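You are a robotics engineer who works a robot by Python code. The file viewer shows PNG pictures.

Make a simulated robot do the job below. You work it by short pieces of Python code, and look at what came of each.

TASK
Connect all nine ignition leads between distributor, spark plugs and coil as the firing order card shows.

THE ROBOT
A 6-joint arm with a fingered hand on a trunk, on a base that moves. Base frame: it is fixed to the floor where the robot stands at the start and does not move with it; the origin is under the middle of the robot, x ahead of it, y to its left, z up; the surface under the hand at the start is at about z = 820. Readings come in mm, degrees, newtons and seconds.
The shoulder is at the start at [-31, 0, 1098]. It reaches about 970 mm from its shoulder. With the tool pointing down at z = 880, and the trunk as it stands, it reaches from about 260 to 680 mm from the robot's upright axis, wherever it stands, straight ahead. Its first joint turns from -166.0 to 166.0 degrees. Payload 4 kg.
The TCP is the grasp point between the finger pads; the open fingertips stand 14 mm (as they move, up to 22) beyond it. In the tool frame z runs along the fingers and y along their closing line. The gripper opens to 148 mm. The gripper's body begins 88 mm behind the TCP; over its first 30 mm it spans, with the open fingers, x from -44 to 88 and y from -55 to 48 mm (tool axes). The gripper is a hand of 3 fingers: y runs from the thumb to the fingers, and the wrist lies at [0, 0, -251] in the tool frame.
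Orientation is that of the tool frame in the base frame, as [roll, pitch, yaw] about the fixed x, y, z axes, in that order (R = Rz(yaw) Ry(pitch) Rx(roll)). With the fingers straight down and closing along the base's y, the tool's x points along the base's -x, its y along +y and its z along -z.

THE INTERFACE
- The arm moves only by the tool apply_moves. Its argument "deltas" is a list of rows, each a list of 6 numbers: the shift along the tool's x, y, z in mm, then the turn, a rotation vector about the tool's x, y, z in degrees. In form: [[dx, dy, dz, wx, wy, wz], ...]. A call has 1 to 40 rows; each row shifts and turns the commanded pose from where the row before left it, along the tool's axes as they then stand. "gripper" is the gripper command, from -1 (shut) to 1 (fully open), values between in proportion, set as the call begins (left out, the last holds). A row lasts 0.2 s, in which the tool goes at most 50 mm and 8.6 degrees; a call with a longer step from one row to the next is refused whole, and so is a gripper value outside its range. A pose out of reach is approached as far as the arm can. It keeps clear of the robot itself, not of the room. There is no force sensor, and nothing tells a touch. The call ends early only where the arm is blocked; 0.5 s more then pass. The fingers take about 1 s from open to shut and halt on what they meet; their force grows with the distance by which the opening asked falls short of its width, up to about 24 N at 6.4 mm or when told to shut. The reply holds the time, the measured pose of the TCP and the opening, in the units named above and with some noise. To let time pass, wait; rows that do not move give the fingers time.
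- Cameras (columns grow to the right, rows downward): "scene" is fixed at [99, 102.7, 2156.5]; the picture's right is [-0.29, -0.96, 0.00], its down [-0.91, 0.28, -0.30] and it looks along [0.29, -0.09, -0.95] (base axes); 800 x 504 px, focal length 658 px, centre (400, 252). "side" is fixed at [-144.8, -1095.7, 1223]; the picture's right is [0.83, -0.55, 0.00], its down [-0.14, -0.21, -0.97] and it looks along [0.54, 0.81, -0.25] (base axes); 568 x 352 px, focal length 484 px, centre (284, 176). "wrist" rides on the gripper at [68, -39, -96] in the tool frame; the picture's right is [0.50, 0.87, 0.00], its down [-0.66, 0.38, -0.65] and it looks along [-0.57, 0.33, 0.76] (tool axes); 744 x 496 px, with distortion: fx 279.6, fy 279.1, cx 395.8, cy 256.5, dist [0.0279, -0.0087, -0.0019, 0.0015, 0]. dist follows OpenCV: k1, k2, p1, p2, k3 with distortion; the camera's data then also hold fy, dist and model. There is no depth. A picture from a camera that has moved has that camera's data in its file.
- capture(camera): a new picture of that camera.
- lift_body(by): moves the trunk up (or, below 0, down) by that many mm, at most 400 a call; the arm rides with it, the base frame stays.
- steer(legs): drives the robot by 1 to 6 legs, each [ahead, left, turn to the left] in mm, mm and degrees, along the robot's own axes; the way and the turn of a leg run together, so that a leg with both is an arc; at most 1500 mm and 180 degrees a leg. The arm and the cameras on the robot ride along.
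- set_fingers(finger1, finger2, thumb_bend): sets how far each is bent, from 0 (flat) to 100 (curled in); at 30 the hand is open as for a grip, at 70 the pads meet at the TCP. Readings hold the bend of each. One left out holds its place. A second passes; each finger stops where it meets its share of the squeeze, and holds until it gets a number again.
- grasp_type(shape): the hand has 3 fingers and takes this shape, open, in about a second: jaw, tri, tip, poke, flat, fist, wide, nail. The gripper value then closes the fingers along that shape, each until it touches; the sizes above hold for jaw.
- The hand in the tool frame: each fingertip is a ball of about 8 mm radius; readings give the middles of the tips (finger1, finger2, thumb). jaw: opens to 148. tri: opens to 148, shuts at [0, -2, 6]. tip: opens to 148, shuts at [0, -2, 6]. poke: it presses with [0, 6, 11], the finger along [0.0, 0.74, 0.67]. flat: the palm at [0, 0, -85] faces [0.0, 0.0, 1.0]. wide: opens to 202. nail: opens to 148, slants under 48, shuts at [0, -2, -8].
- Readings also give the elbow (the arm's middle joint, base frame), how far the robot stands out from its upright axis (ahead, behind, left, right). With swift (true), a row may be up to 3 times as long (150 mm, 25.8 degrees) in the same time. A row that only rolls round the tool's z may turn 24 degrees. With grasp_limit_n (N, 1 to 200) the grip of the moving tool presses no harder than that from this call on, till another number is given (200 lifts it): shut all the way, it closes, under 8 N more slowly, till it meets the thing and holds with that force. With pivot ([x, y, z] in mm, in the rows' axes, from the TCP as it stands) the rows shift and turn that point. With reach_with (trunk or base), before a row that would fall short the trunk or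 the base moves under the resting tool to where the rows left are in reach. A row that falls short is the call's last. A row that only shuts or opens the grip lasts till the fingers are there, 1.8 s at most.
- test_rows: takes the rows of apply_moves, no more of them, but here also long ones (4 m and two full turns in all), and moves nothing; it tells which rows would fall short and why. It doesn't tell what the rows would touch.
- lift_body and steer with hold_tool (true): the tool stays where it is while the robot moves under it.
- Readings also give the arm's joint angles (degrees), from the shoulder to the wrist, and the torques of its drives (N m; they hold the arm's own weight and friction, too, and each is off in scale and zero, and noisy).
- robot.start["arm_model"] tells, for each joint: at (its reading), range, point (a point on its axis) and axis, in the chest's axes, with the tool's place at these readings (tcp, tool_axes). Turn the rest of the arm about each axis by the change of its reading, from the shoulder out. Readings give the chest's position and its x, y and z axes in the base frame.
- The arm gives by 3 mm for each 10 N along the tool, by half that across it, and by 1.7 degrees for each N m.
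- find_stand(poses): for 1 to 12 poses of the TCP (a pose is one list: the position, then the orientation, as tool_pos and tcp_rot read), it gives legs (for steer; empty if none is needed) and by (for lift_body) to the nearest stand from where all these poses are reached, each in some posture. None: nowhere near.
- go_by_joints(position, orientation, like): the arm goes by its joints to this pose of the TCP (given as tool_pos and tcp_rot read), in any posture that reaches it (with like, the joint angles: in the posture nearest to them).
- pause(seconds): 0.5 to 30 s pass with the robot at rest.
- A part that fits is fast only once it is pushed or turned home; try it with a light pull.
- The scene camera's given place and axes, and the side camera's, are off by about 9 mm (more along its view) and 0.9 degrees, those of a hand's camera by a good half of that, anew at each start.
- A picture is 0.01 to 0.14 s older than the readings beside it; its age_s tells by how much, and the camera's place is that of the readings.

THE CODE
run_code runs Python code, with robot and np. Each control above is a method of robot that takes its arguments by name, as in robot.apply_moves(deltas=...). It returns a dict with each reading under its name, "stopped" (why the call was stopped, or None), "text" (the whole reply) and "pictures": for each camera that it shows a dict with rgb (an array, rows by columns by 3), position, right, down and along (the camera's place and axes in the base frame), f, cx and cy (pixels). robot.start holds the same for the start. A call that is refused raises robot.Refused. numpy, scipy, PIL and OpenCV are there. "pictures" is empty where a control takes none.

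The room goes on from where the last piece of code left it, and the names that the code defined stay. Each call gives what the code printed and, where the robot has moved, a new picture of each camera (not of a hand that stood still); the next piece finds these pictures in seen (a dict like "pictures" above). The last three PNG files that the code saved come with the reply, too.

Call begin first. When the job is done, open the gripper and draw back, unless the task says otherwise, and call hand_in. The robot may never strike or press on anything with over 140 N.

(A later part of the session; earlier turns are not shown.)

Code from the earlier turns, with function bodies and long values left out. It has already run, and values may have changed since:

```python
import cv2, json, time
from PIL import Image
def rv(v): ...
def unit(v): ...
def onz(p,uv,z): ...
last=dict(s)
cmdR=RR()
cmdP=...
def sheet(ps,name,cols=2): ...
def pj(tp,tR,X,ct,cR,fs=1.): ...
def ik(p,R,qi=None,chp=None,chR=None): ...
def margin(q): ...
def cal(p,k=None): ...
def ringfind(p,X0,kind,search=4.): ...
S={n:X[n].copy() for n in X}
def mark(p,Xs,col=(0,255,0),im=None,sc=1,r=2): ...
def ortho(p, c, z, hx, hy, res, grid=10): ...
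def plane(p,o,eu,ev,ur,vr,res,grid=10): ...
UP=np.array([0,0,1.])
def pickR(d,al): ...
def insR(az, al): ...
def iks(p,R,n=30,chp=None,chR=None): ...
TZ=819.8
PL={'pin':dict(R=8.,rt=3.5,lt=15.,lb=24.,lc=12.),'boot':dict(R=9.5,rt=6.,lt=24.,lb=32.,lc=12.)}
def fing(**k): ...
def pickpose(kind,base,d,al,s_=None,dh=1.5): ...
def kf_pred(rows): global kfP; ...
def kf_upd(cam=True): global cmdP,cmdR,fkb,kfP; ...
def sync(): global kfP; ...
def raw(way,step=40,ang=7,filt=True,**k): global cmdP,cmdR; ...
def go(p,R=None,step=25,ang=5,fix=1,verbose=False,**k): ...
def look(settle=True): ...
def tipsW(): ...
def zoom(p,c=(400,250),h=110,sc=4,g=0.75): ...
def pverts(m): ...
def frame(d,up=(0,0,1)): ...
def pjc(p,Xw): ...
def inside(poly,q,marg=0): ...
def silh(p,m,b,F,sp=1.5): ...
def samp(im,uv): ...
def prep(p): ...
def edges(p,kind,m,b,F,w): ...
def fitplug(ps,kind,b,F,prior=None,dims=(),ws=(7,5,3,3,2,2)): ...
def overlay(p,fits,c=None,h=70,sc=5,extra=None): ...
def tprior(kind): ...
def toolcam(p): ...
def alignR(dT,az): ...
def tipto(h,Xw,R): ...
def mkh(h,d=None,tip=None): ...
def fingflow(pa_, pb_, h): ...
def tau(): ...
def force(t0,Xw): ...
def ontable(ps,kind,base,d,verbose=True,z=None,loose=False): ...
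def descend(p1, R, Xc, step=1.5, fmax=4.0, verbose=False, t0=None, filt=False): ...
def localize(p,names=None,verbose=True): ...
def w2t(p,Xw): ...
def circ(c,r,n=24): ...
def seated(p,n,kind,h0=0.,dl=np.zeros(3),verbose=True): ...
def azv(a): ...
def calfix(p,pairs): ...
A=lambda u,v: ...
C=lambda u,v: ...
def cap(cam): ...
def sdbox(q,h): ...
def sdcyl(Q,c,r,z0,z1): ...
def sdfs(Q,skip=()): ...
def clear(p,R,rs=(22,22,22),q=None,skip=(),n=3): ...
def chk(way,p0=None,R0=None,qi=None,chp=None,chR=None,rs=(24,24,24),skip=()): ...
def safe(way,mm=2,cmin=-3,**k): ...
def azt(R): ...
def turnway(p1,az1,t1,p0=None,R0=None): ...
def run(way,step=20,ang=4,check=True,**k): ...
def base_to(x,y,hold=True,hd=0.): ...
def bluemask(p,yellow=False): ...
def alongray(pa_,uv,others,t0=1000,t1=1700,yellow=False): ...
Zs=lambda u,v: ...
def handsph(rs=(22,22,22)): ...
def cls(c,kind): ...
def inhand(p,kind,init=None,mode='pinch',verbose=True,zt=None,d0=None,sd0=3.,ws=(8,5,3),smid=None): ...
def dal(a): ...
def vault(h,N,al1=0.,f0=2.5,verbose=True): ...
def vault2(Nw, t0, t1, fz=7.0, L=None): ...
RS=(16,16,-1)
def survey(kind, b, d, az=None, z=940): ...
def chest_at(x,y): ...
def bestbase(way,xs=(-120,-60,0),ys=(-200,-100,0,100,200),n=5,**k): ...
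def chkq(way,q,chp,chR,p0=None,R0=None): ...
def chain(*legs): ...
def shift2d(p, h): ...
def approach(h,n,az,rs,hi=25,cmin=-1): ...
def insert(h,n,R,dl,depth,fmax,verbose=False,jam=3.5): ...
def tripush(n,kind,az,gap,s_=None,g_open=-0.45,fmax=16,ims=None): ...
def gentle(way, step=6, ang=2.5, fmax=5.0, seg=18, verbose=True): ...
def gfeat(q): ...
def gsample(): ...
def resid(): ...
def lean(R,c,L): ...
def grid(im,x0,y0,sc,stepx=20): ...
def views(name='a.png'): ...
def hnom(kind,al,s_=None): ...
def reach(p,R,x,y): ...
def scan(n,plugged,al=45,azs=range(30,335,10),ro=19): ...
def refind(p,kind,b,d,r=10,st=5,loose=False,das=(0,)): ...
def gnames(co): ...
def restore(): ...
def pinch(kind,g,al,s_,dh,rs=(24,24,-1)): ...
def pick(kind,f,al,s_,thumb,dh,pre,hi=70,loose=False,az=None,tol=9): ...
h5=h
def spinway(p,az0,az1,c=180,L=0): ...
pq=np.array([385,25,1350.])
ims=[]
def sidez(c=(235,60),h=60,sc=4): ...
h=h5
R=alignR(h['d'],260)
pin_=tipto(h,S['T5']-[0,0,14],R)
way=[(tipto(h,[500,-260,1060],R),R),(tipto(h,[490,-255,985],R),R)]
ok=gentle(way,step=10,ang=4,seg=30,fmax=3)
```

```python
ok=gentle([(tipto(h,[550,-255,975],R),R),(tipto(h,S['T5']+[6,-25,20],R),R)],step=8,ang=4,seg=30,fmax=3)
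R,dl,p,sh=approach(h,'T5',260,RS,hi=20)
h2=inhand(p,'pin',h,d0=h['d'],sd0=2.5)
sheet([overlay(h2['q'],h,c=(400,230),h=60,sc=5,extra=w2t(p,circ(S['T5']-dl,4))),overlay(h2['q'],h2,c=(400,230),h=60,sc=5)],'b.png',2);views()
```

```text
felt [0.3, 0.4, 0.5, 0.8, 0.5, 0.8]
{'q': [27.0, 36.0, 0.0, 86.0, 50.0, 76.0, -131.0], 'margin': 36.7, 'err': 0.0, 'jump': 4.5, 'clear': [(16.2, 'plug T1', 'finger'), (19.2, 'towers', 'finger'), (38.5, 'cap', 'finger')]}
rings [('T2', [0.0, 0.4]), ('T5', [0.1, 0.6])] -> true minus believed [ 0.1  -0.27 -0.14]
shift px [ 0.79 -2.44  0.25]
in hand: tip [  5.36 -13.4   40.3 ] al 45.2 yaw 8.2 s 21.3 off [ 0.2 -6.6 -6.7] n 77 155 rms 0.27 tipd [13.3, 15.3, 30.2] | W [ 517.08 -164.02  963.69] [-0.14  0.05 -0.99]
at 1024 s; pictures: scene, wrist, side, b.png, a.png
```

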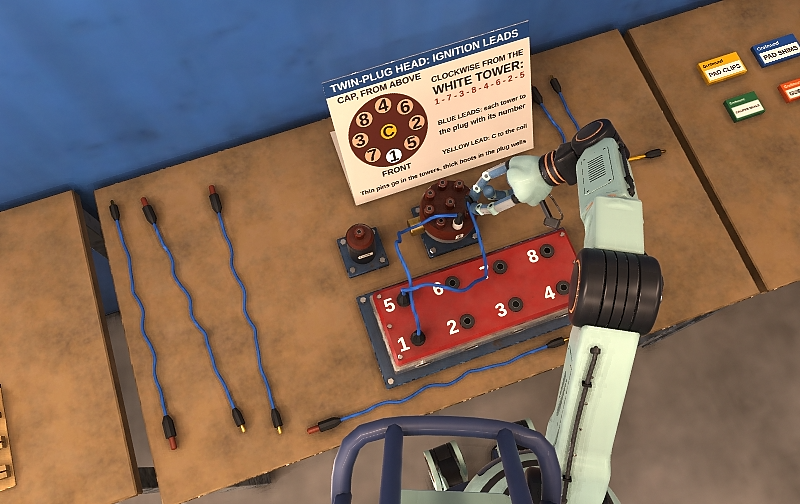

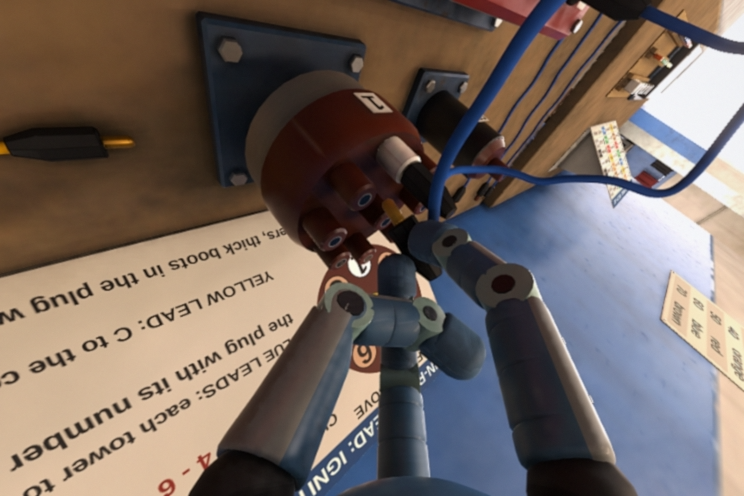

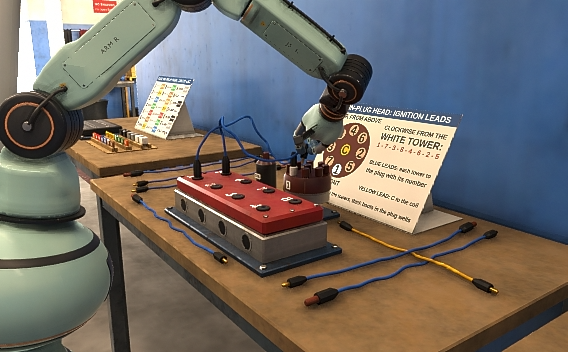

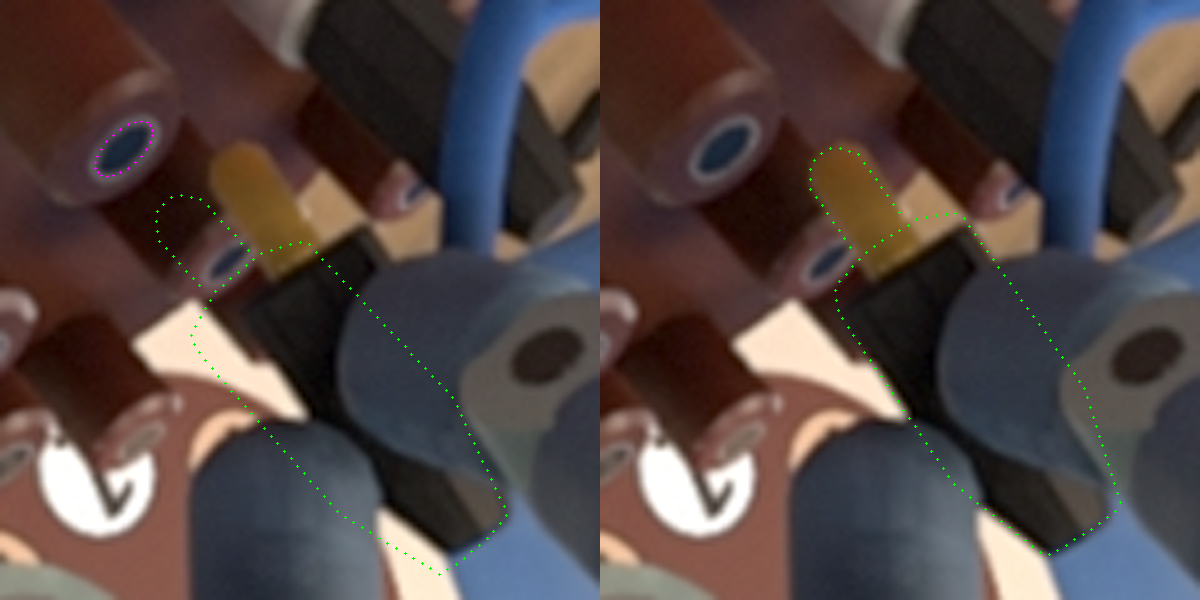

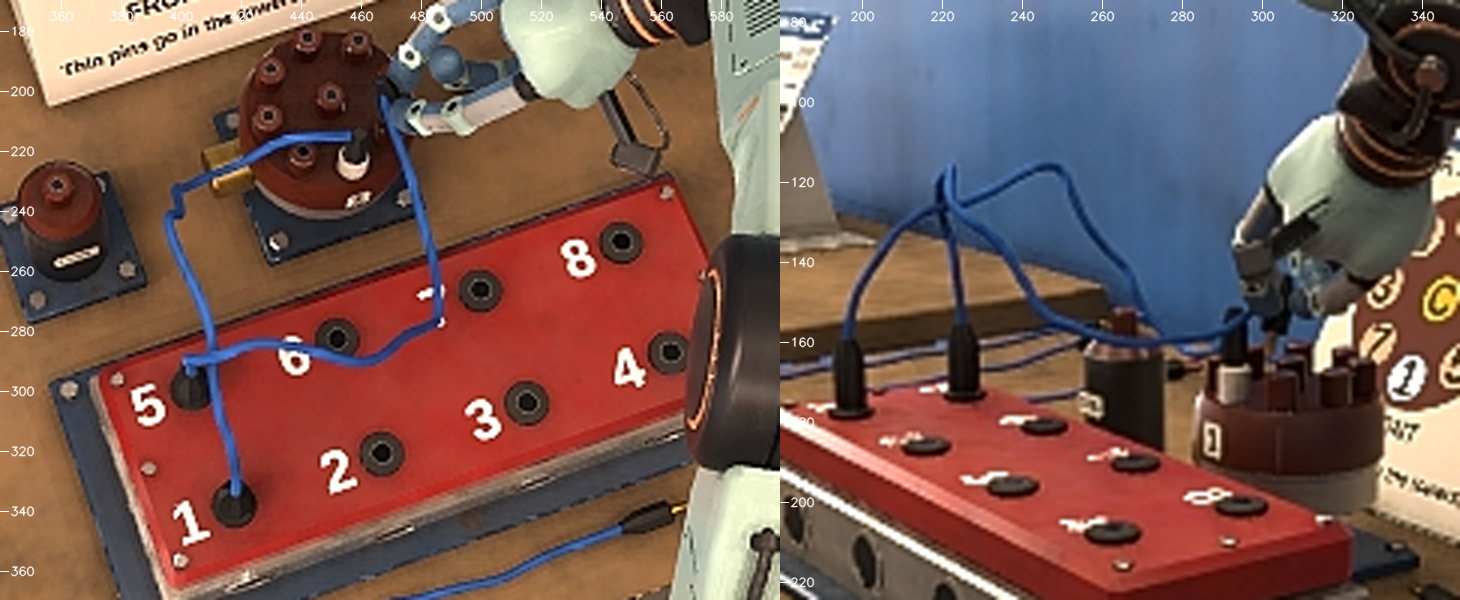

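```python
print(last['fingertips'],last['bend'])
R=alignR(h['d'],280);way=[(cmdP+[0,0,30],None),(tipto(h,S['T5']+[0,-10,75],R),R)];print(safe(way,rs=RS))
ok=gentle(way,step=8,ang=4,seg=30,fmax=3);p=look();print(p['tips'])
hs=[inhand(p,'pin',None,d0=dal(a_),sd0=12) for a_ in (25,35,45)]
sheet([overlay(k['q'],k,c=(410,240),h=55,sc=5) for k in hs],'a.png',3)
```

```text
[[11.1, 6.9, 9.3], [-10.1, 3.0, 8.2], [-0.1, 27.1, -41.4]] [66.0, 67.0, 100.0]
{'q': [26.0, 40.0, 0.0, 61.0, 40.0, 100.0, -129.0], 'margin': 14.8, 'err': 0.0, 'jump': 8.2, 'clear': [(34.0, 'plug T1', 'finger'), (70.3, 'towers', 'finger'), (89.8, 'cap', 'finger')]}
felt [0.5, 0.3, 0.4, 0.1]
[[ 10.2   7.2   9.6]
 [-10.1   3.    8.2]
 [ -0.1  27.1 -41.4]]
in hand: tip [  8.65 -14.32  36.49] al 58.7 yaw 19.2 s 17.7 off [  1.9  -6.4 -11.9] n 105 160 rms 0.24 tipd [16.9, 17.2, 48.1] | W [ 511.91 -181.42 1032.55] [-0.29 -0.27 -0.92]
in hand: tip [  2.6  -16.06  31.91] al 47.0 yaw 5.2 s 17.0 off [ 0.3 -1.6 -1.8] n 32 161 rms 0.31 tipd [10.5, 10.8, 24.6] | W [ 518.66 -184.79 1034.47] [-0.09 -0.04 -1.  ]
in hand: tip [  1.67 -15.07  32.7 ] al 43.9 yaw 3.4 s 16.9 off [ 0.2 -1.4 -1.4] n 31 162 rms 0.31 tipd [10.4, 10.7, 21.2] | W [ 519.36 -183.39 1034.63] [-0.07  0.02 -1.  ]
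at 1028 s; pictures: scene, wrist, side, a.png
```

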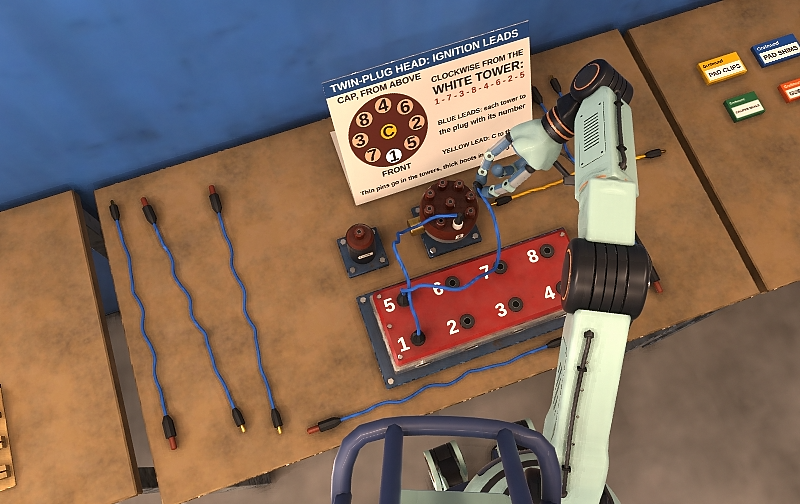

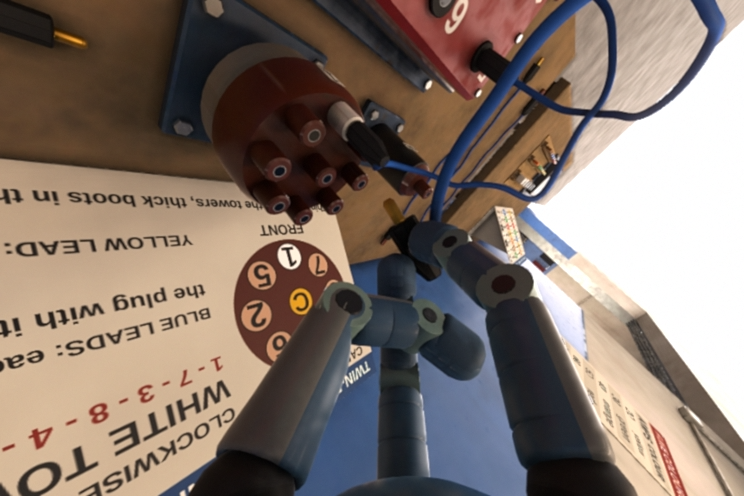

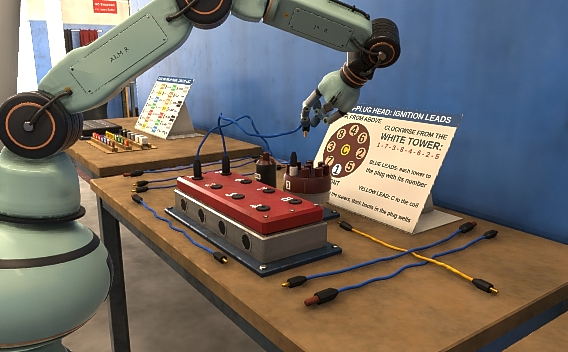

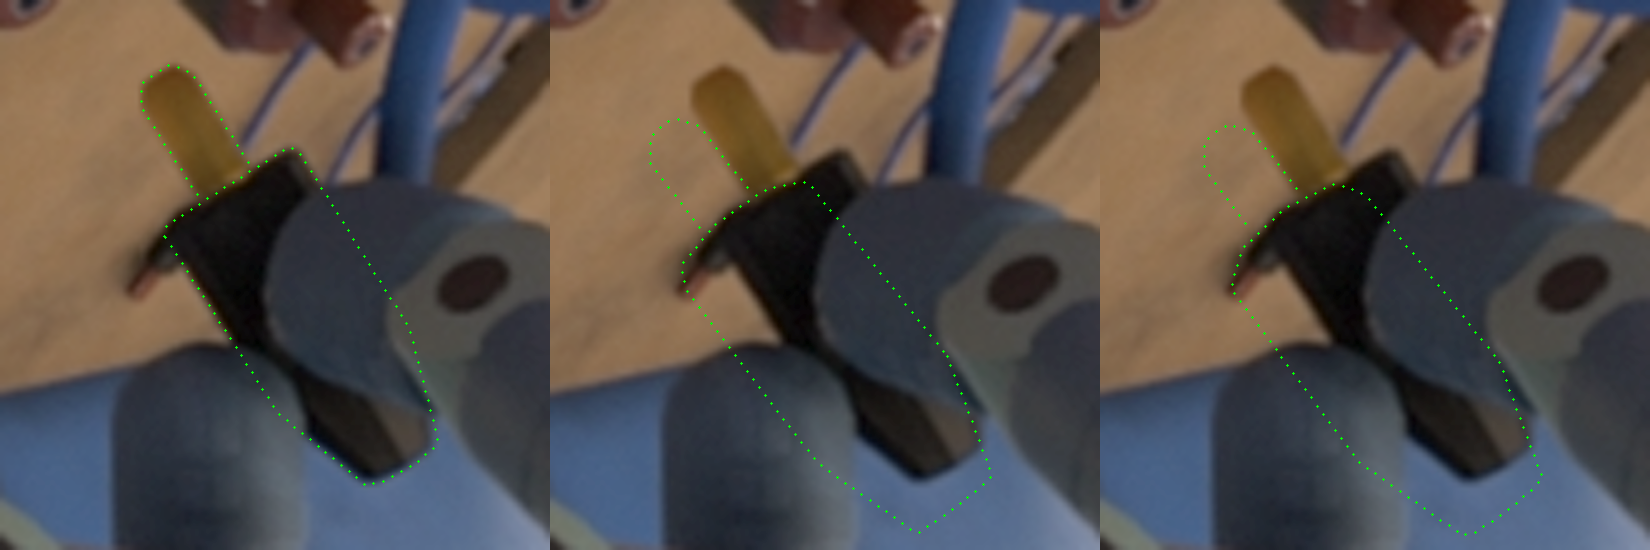

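```python
hx=hs[0];Rl=insR(275,-31);cm=hx['b']-hx['d']*15;print(Rl@hx['d'])
tgt=np.array([366,-245,921+8.])
pl=tgt-Rl@cm
way=chain(([440,-220,1060],277,10),(pl+[0,0,50],275,-31),(pl+[0,0,10],Rl));print(safe(way,rs=(12,12,-1)))
ok=gentle(way,step=14,ang=5,seg=50,fmax=4);p=look();print(p['tips']);views()
```

```text
[-0.25 -0.97 -0.  ]
{'q': [1.0, 10.0, 0.0, 127.0, -49.0, 43.0, -56.0], 'margin': 20.4, 'err': 0.0, 'jump': 13.3, 'clear': [(25.5, 'head', 'finger'), (71.4, 'plug T1', 'finger'), (101.2, 'cap', 'finger')]}
felt [0.7, 0.8, 0.5, 0.7, 0.4, 0.1, 0.6, 0.7, 0.7, 0.7, 0.4]
[[  6.9   5.    8.9]
 [ -6.3   3.9   7.8]
 [ -0.5  27.7 -40.6]]
at 1038 s; pictures: scene, wrist, side, a.png
```

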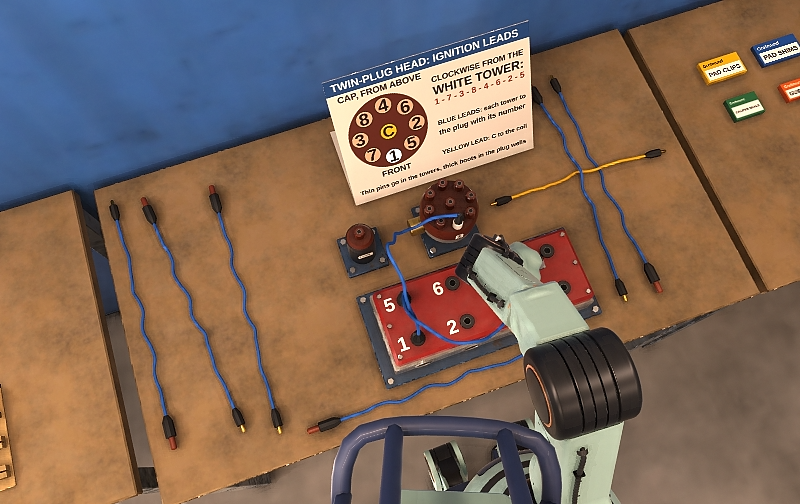

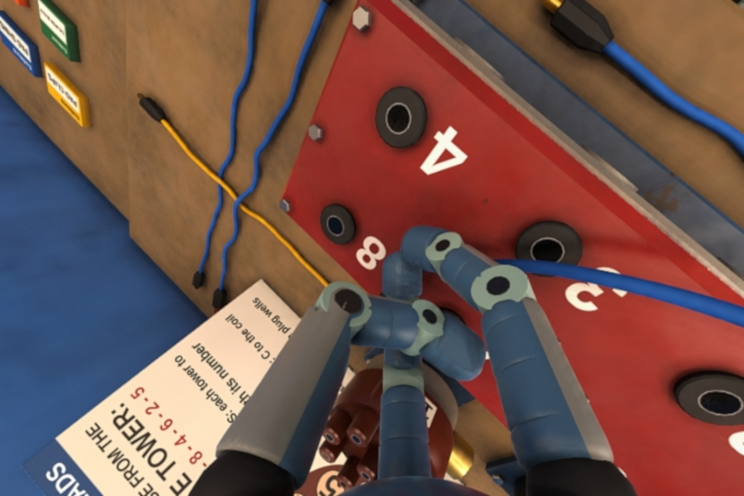

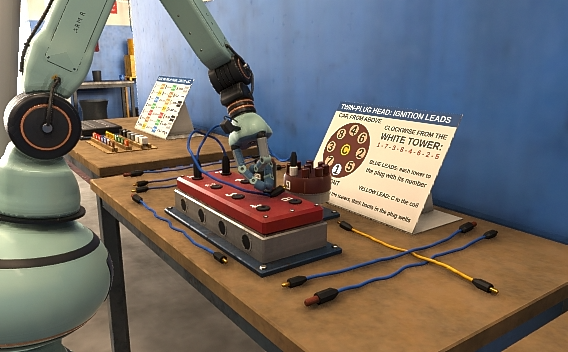

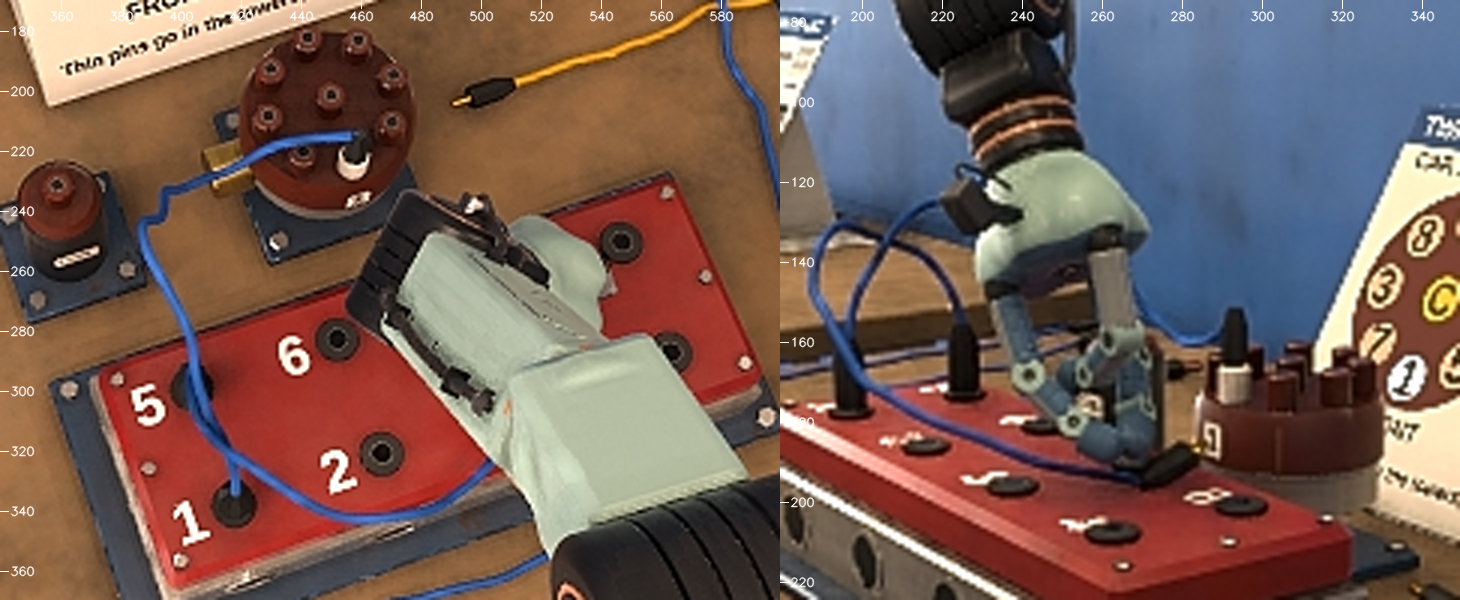

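```python
ok=gentle([(cmdP+[0,-10,45],None)],step=8,seg=23);fing(finger1=50,finger2=50)
run(chain(([375,-235,1000],275,0)),rs=(45,45,-1));p=look();a,b=views()
Image.fromarray(np.hstack([ortho(p,(400,-210),929,60,60,0.2,10),ortho(a,(400,-210),929,60,60,0.2,10)])).save('b.png')
```

```text
felt [0.7, 0.2, 0.8]
bend [56.0, 57.0, 100.0] tips [[28.9, 16.9, 6.1], [-27.1, 15.8, 6.1], [0.2, 26.9, -41.0]]
at 1045 s; pictures: scene, wrist, side, a.png, b.png
```

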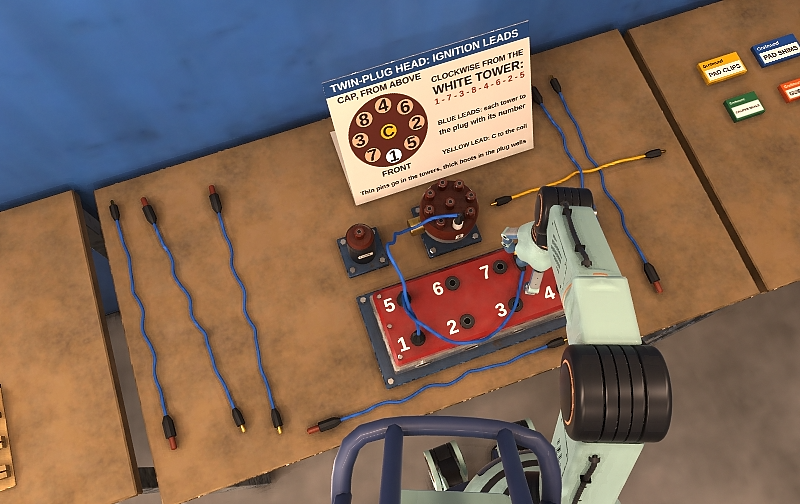

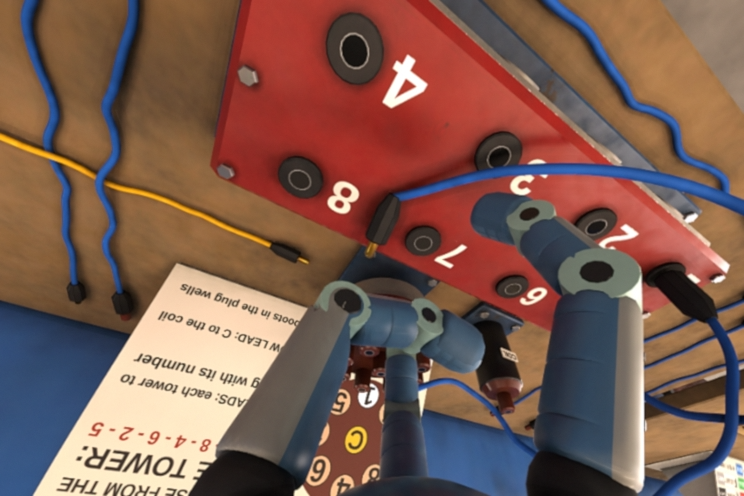

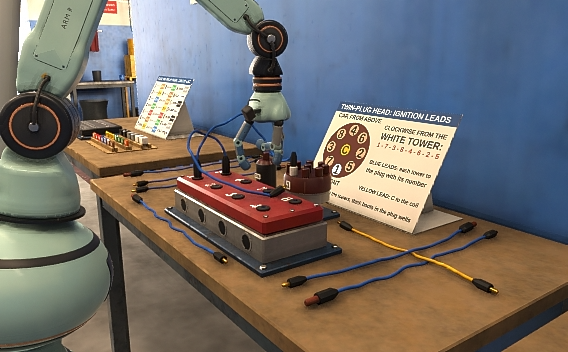

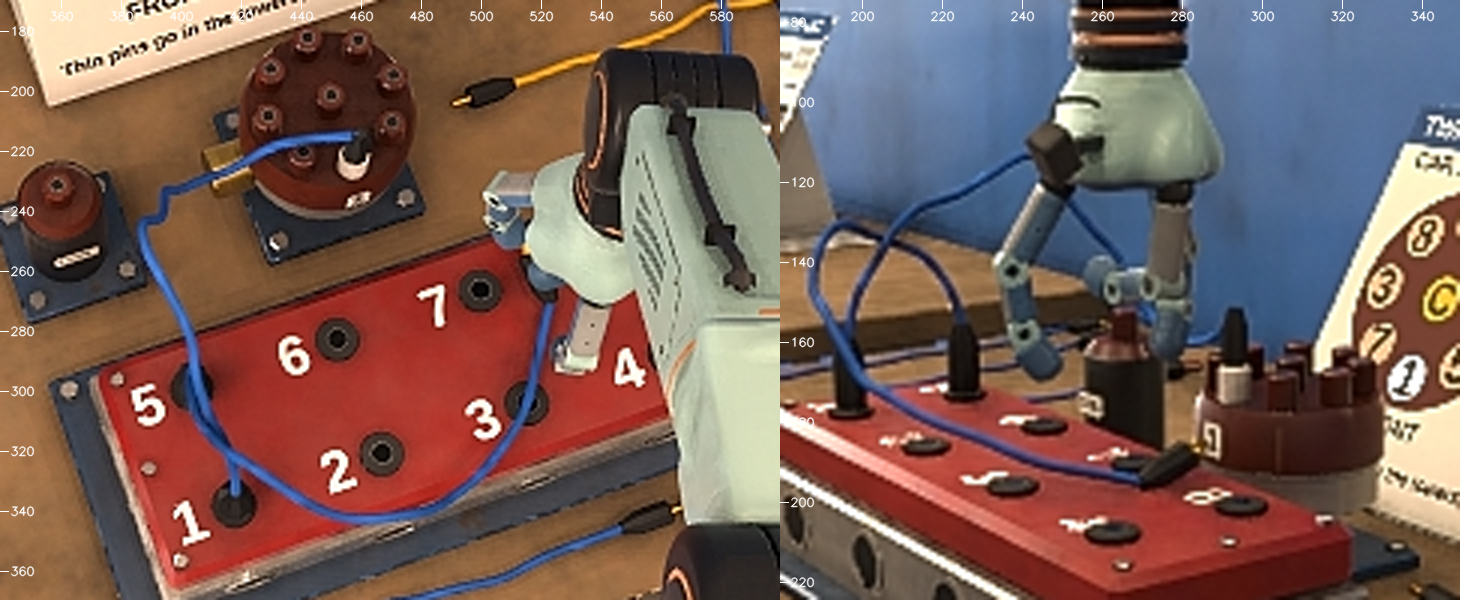

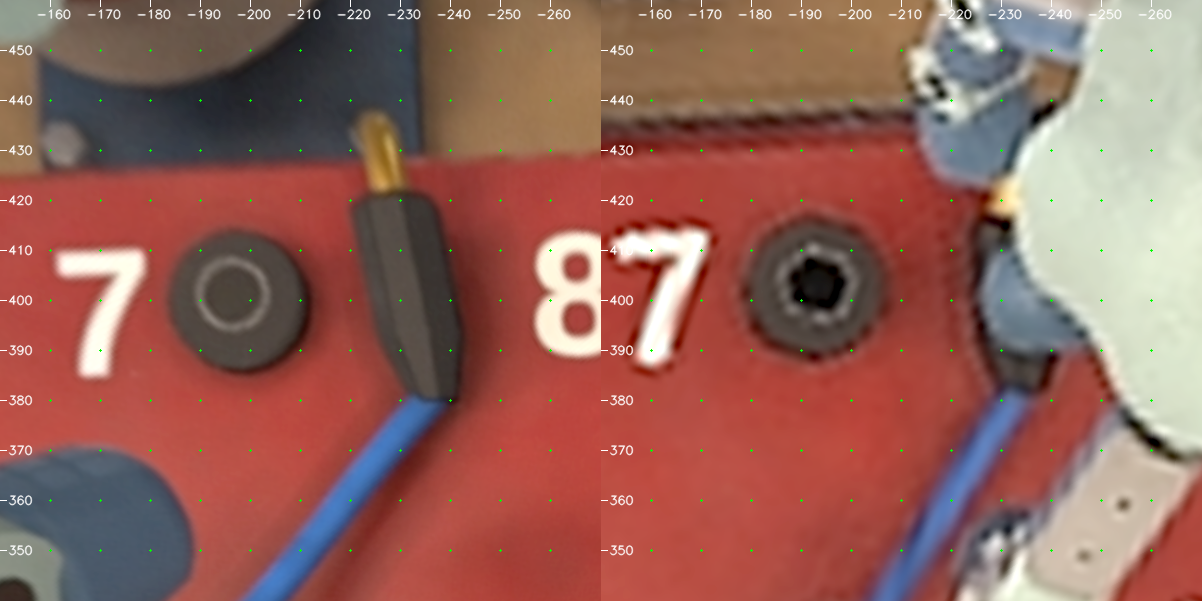

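```python
def onsurf(ps,kind,b,d,z,tilt=None,r=4):
    # plug resting on a surface at height z, flat or on its taper
    m=PL[kind];out=[]
    def pr(b,F):
        c=b-F[:,2]*m['lb'];return [(c[2]-z-m['R']*0.94)/0.5,(F[2,2]-(0 if tilt is None else np.sin(np.radians(tilt))))/(0.2 if tilt is None else 0.04)]
    d=unit(d);e=unit(np.cross(UP,d))
    for u in (-r,0,r):
        for v in (-r,0,r):
            for a_ in (0,22.5):
                try: out.append(fitplug(ps,kind,np.array(b,float)+d*u+e*v,frame(d)@rv([0,0,a_]),pr,ws=(7,5,3,2,2)))
                except Exception as ex: pass
    f=max(out,key=lambda f:f['n']-30*f['rms'])
    print('fit',f['b'],f['d'],'az %.1f tilt %.1f'%(np.degrees(np.arctan2(f['d'][1],f['d'][0])),np.degrees(np.arcsin(f['d'][2]))),'roll %.0f'%((np.degrees(np.arcsin(np.clip(f['F'][2,0],-1,1)))+22.5)%45-22.5),f['n'],f['N'],'%.2f'%f['rms']);return f
dl=localize(p)
f=onsurf(p,'pin',[416,-230,935],[0.95,0.17,0.27],921,15)
sheet([overlay(p,f,h=45,sc=6)],'a.png',1)
def pinchpose(kind,f,el,s_,dh=0.):
    # hand at elevation el behind the plug; closed fingertips end on the plug's axis
    R=pickR(f['d'],el);c=f['b']-f['d']*s_+[0,0,dh]
    return c-R@np.array([0,6.5 if kind=='pin' else 8,8.3 if kind=='pin' else 7.8]),R
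pp,Rp=pinchpose('pin',f,38,18);azp=azt(Rp)[0]+360
h=hnom('pin',53);R=alignR(h['d'],275);pin_=tipto(h,S['T5']-[0,0,14],R)
way=[]
for l in [(pp+[0,0,70],330,-20),(pp+[0,0,70],azp,-52)]:
    pass
def tw(p0,a0,t0,p1,a1,t1):
    n=max(1,int(np.ceil(max(abs(a1-a0),abs(t1-t0))/30)));p0=np.array(p0,float);p1=np.array(p1,float)
    return [(p0+(p1-p0)*i/n,insR(a0+(a1-a0)*i/n,t0+(t1-t0)*i/n)) for i in range(1,n+1)]
way=tw(cmdP,275,0,pp+[0,0,90],azp,-20)+tw(pp+[0,0,90],azp,-20,pp+[0,0,50],azp,-52)+[(pp,Rp)]
print(bestbase(way,xs=(0,-60),ys=(-300,-370,-440,-500),n=8))
```

```text
rings [('w2', [-0.3, 0.4]), ('w3', [-0.4, 0.1]), ('w4', [-0.4, -0.2]), ('w7', [-0.1, 0.1]), ('w8', [-0.1, -0.4])] -> true minus believed [ 0.42  0.25 -0.53]
fit [ 414.51 -230.8   935.62] [0.94 0.15 0.3 ] az 9.1 tilt 17.4 roll 18 104 116 0.24
[(5, -60, -500, [-39.0, 23.0, 0.0, 130.0, -135.0, 39.0, -23.0]), (3, 0, -500, [-45.0, 20.0, 0.0, 138.0, -131.0, 45.0, -20.0]), (-12, 0, -440, [-37.0, 17.0, 0.0, 145.0, -144.0, 45.0, -14.0]), (-12, -60, -440, [-31.0, 19.0, 0.0, 137.0, -148.0, 39.0, -16.0]), (-14, -60, -300, [-6.0, 15.0, 0.0, 145.0, -2.0, -41.0, -181.0]), (-35, 0, -370, [-24.0, 14.0, 0.0, 151.0, -160.0, 46.0, -7.0]), (-48, -60, -370, [-20.0, 17.0, 0.0, 142.0, -164.0, 40.0, -8.0]), (-117, 0, -300, [-8.0, 12.0, 0.0, 155.0, 0.0, -47.0, -182.0])]
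at 1045 s; pictures: a.png
```

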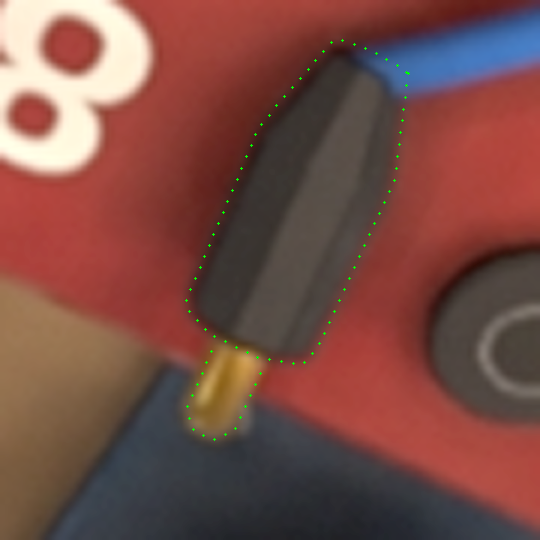

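```python
fing(finger1=61.5,finger2=61.5)
c=f['b']-f['d']*16;azg=189.;Rv=insR(azg,0);pp=c-Rv@np.array([0,6,9])
way=chain((pp+[0,0,70],azg,0),(pp+[0,0,14],Rv));print(safe(way+[(pp,Rv)],rs=(24,24,-1),cmin=-4))
ok=gentle(way,step=10,ang=6,seg=40,fmax=4);assert ok
go(pp+[0,0,12],Rv,step=2,fix=1);p=look();f2=onsurf(p,'pin',f['b'],f['d'],921,16,r=2)
ims=[overlay(p,f2,h=55,sc=5)]
if f2['n']>50 and np.linalg.norm(f2['b']-f['b'])<3: c=f2['b']-f2['d']*16;pp=c-Rv@np.array([0,6,9])
print(descend(pp,Rv,pp,step=1.5,fmax=3));fing(finger1=70,finger2=70)
cw=cmdP+cmdR@np.array([0,5.3,9.6]);c2=np.array([385,-247,cw[2]]);R2=insR(azg-72,0)
go(cmdP+[0,0,6],None,step=2,fix=0)
ok=gentle([(c2+[0,0,6]-R2@np.array([0,5.3,9.6]),R2)],step=4,ang=5,fmax=4)
print(descend(c2-R2@np.array([0,5.3,9.6]),R2,c2,step=1.5,fmax=2.5));ims.append(zoom(look(),(410,250),55,5))
fing(finger1=61,finger2=61);gentle([(cmdP+[0,0,40],None)],step=5)
sheet(ims,'a.png',2)
```

```text
bend [61.0, 60.0, 100.0] tips [[22.2, 12.9, 6.2], [-22.4, 13.4, 6.7], [-0.3, 27.9, -38.8]]
{'q': [17.0, 15.0, 0.0, 115.0, 4.0, 41.0, -29.0], 'margin': 32.1, 'err': 0.0, 'jump': 7.3, 'clear': [(4.8, 'head', 'finger'), (86.3, 'cap', 'finger'), (87.8, 'plug T1', 'finger')]}
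felt [0.3, 0.3, 0.6, 0.5, 0.7, 0.4, 0.2, 0.3, 0.5, 0.3, 0.5]
fit [ 414.74 -230.16  934.75] [0.95 0.12 0.28] az 7.3 tilt 16.3 roll 4 131 158 0.20
(True, array([-0.09,  0.13, -0.19]))
bend [64.0, 65.0, 100.0] tips [[14.5, 7.0, 8.8], [-13.4, 5.8, 8.9], [-0.3, 27.9, -38.8]]
felt [0.5, 0.4, 0.1, 0.6, 0.2, 0.3, 0.4, 0.4]
(False, array([ 0.67, -2.58,  3.91]))
bend [61.0, 62.0, 100.0] tips [[18.5, 8.1, 10.8], [-18.1, 7.7, 10.2], [-0.3, 27.9, -38.8]]
felt [0.3, 0.3, 0.4]
at 1077 s; pictures: scene, wrist, side, a.png
```

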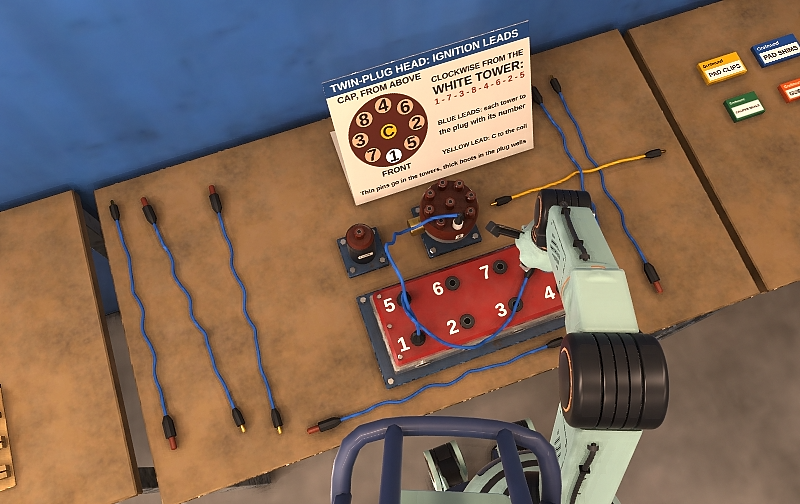

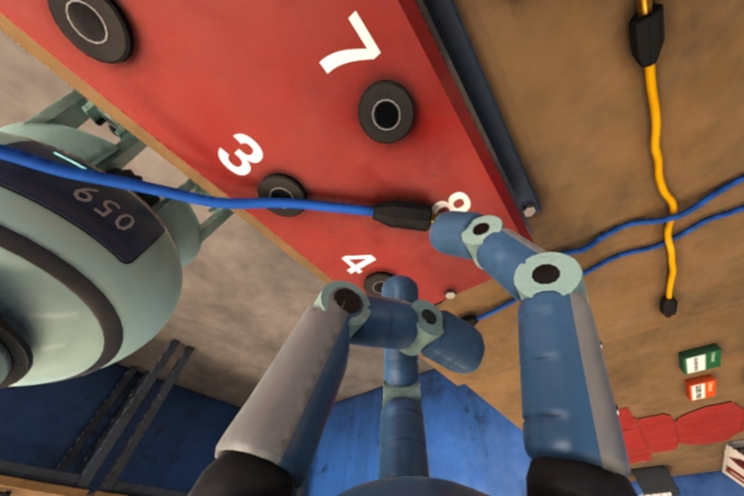

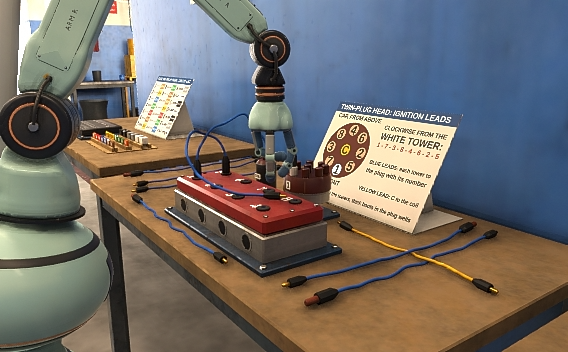

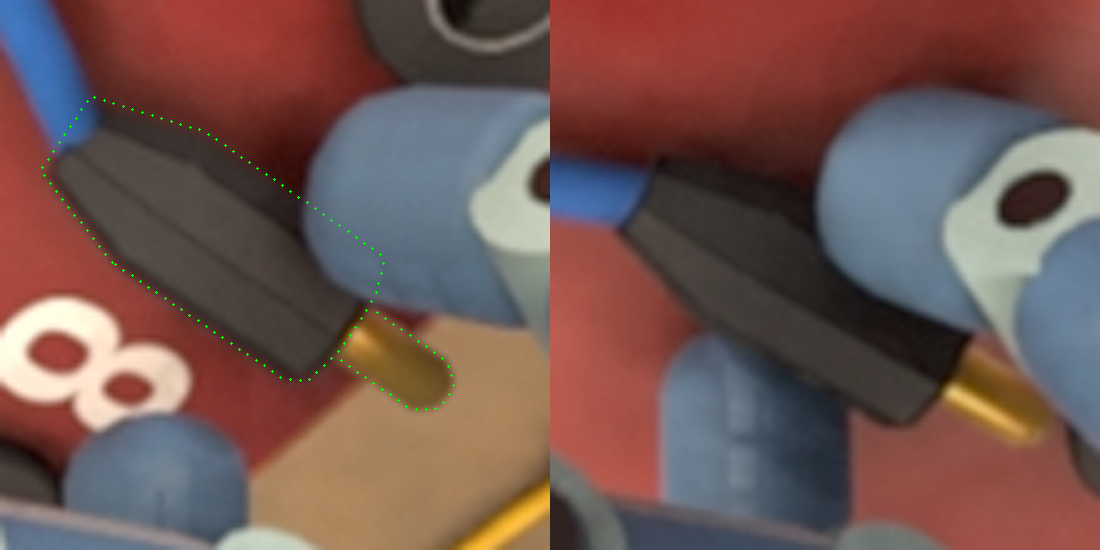

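```python
p=look();b0=onz(p,(430,217),932);b1=onz(p,(374,212),927);print(b0,b1)
f=onsurf(p,'pin',b0,b0-b1,921,None,r=3);ims=[overlay(p,f,h=45,sc=6)]
run(chain((cmdP+[-10,10,25],200,0),([372,-228,985],300,0)),rs=(24,24,-1),ang=6);p2=look();f=onsurf([p,p2],'pin',f['b'],f['d'],921,None,r=2);ims.append(overlay(p2,f,h=45,sc=6));sheet(ims,'a.png',2)
tl=np.degrees(np.arcsin(f['d'][2]));el=max(38,52-tl);pp,Rp=pinchpose('pin',f,el,18);print(el,azt(Rp))
h=hnom('pin',el+tl);R=alignR(h['d'],280);pin_=tipto(h,S['T5']-[0,0,14],R)
way=chain((pp+[0,0,40],*azt(Rp)),(pp,Rp),(pp+[0,0,50],Rp),([470,-240,1030],290,0),(pin_+[0,-20,50],280,el+tl),(pin_,R))
print(bestbase(way,xs=(0,-40,-80),ys=(-110,-180,-250,-320),n=6))
```

```text
[ 394.87 -255.51  932.  ] [ 366.1  -235.82  927.  ]
fit [ 393.14 -257.63  929.68] [ 0.76 -0.65  0.05] az -40.3 tilt 2.8 roll 2 106 135 0.19
fit [ 392.65 -258.39  928.1 ] [ 0.75 -0.67  0.  ] az -41.8 tilt 0.1 roll 21 238 284 0.24
51.88045926426117 (np.float64(318.1892571806741), np.float64(-38.11954073573884))
[(25, -80, -320, [5.0, 52.0, 0.0, 56.0, 51.0, 84.0, -120.0]), (18, -40, -320, [5.0, 45.0, 0.0, 71.0, 51.0, 80.0, -126.0]), (18, -80, -250, [11.0, 54.0, 0.0, 52.0, 49.0, 90.0, -122.0]), (12, 0, -320, [6.0, 39.0, 0.0, 83.0, 52.0, 76.0, -132.0]), (11, -40, -250, [12.0, 47.0, 0.0, 67.0, 49.0, 85.0, -129.0]), (5, 0, -250, [13.0, 41.0, 0.0, 80.0, 49.0, 82.0, -134.0])]
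at 1088 s; pictures: scene, wrist, side, a.png
```

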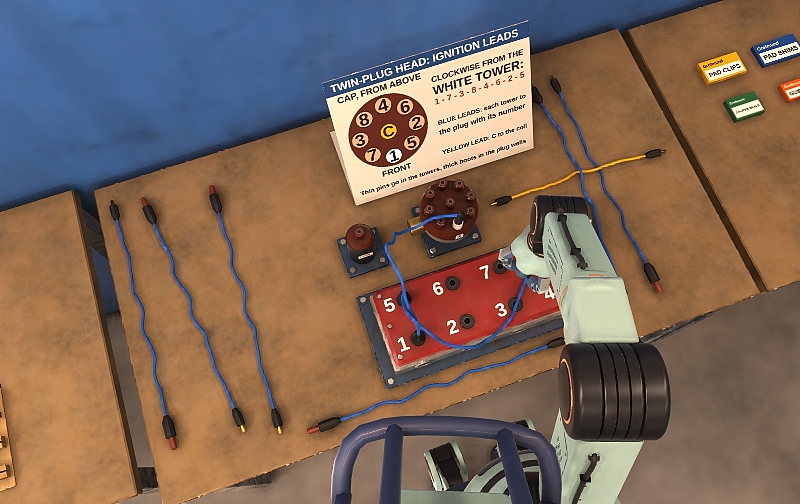

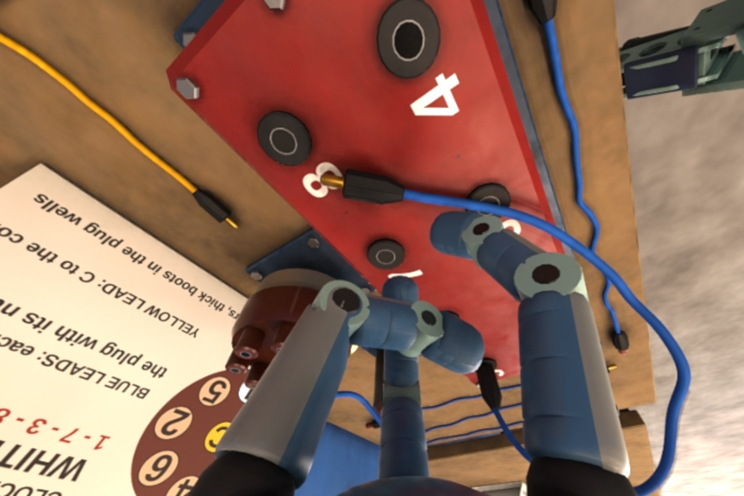

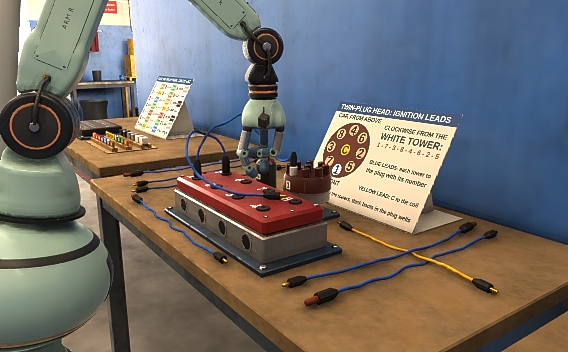

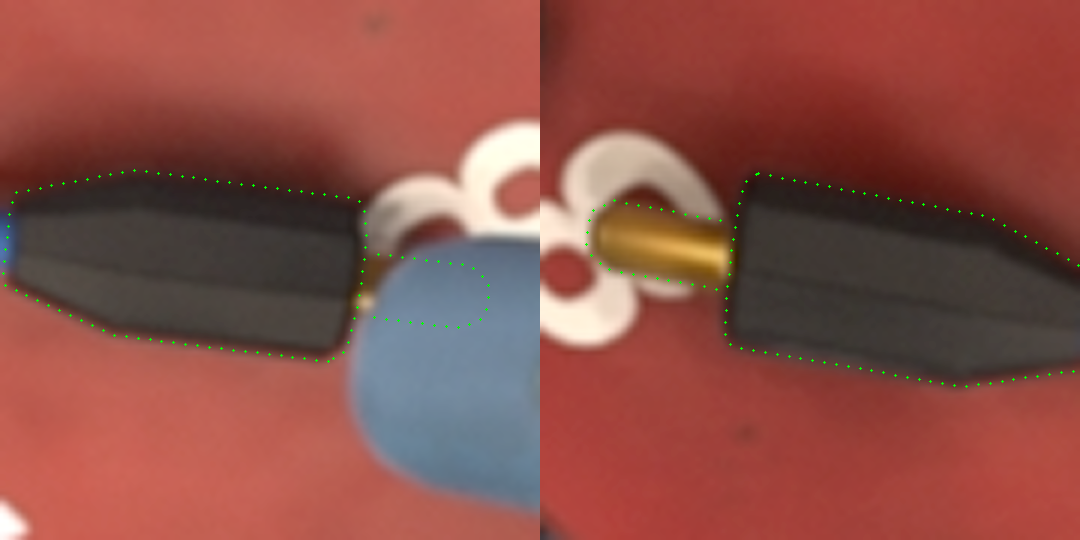

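```python
go(cmdP+[0,0,40],None,fix=0);base_to(-75,-320)
def pinch2(kind,f,el,s_,zs=None,fm=3.,ims=None,refit=True):
    zs=TZ if zs is None else zs;m=PL[kind]
    pp,Rp=pinchpose(kind,f,el,s_)
    if refit:
        go(pp+[0,0,16],Rp,step=3,fix=1);p=look();g=onsurf(p,kind,f['b'],f['d'],zs,np.degrees(np.arcsin(f['d'][2])),r=3)
        if ims is not None: ims.append(overlay(p,g,c=(420,255),h=65,sc=4))
        if np.linalg.norm(g['b']-f['b'])>7 or g['d']@f['d']<0.975 or g['n']<45:
            if ims: sheet(ims,'a.png',1)
            raise RuntimeError('plug not where expected')
        f=g;pp,Rp=pinchpose(kind,f,el,s_)
    go(pp+[0,0,11],Rp,step=2,ang=1.5,fix=0);go(pp+[0,0,9],Rp,step=2,fix=0);go(pp+[0,0,7.5],Rp,step=2,fix=0)
    ok,F=descend(pp-[0,0,0.3],Rp,pp,step=1.0,fmax=fm);print('down',ok,F,'left %.1f'%(cmdP[2]-pp[2]))
    if cmdP[2]-pp[2]>3: raise RuntimeError('stopped high')
    if not ok and cmdP[2]-pp[2]>0.6:
        fing(finger1=63.3 if kind=='pin' else 62,finger2=63.3 if kind=='pin' else 62);raw([(cmdP-[0,0,min(1.2,cmdP[2]-pp[2])],Rp)],2,1,filt=False)
    fing(finger1=70,finger2=70);print('tips z above surface',tipsW()[:2,2]-zs)
    return f
el=55;pp,Rp=pinchpose('pin',f,el,18);fing(finger1=61.5,finger2=61.5)
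way=chain((pp+[0,0,55],*azt(Rp)),(pp+[0,0,25],Rp));print(safe(way+[(pp,Rp)],rs=(24,24,-1),cmin=-4))
assert gentle(way,step=8,ang=4,seg=30,fmax=4)
ims=[];f=pinch2('pin',f,el,18,zs=920.6,ims=ims)
gentle([(cmdP+[0,0,25],None)],step=4,seg=13)
p=look();h=inhand(p,'pin',d0=dal(el),sd0=6)
ims.append(overlay(h['q'],h,c=(400,250),h=65,sc=4));sheet(ims,'a.png',2)
```

```text
base [-80.3, -326.0, -0.4] None []
bend [61.0, 61.0, 100.0] tips [[21.9, 12.2, 5.6], [-20.5, 11.9, 6.8], [-0.3, 27.9, -38.8]]
{'q': [-26.0, 19.0, 0.0, 121.0, -68.0, 39.0, -56.0], 'margin': 26.3, 'err': 0.0, 'jump': 11.8, 'clear': [(-2.2, 'head', 'finger'), (99.0, 'table', 'finger'), (109.4, 'cap', 'finger')]}
felt [0.5, 0.6, 0.3, 0.4, 0.4]
fit [ 392.88 -257.53  927.21] [ 0.75 -0.66 -0.03] az -41.0 tilt -1.7 roll -5 119 152 0.20
down False [-0.78  0.04  4.06] left 1.7
bend [62.0, 62.0, 100.0] tips [[20.3, 9.3, 6.5], [-19.6, 9.8, 7.5], [-0.3, 27.9, -38.8]]
bend [64.0, 66.0, 100.0] tips [[17.2, 5.2, 8.2], [-11.3, 5.1, 9.0], [-0.3, 27.9, -38.8]]
tips z above surface [8.41 7.81]
felt [0.5, 0.4]
in hand: tip [  0.54 -17.56  34.35] al 49.4 yaw -4.6 s 21.0 off [ 0.6 -1.6 -1.9] n 121 158 rms 0.22 tipd [14.7, 12.9, 27.0] | W [ 404.63 -268.36  944.24] [ 0.8  -0.59 -0.09]
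at 1114 s; pictures: scene, wrist, side, a.png
```

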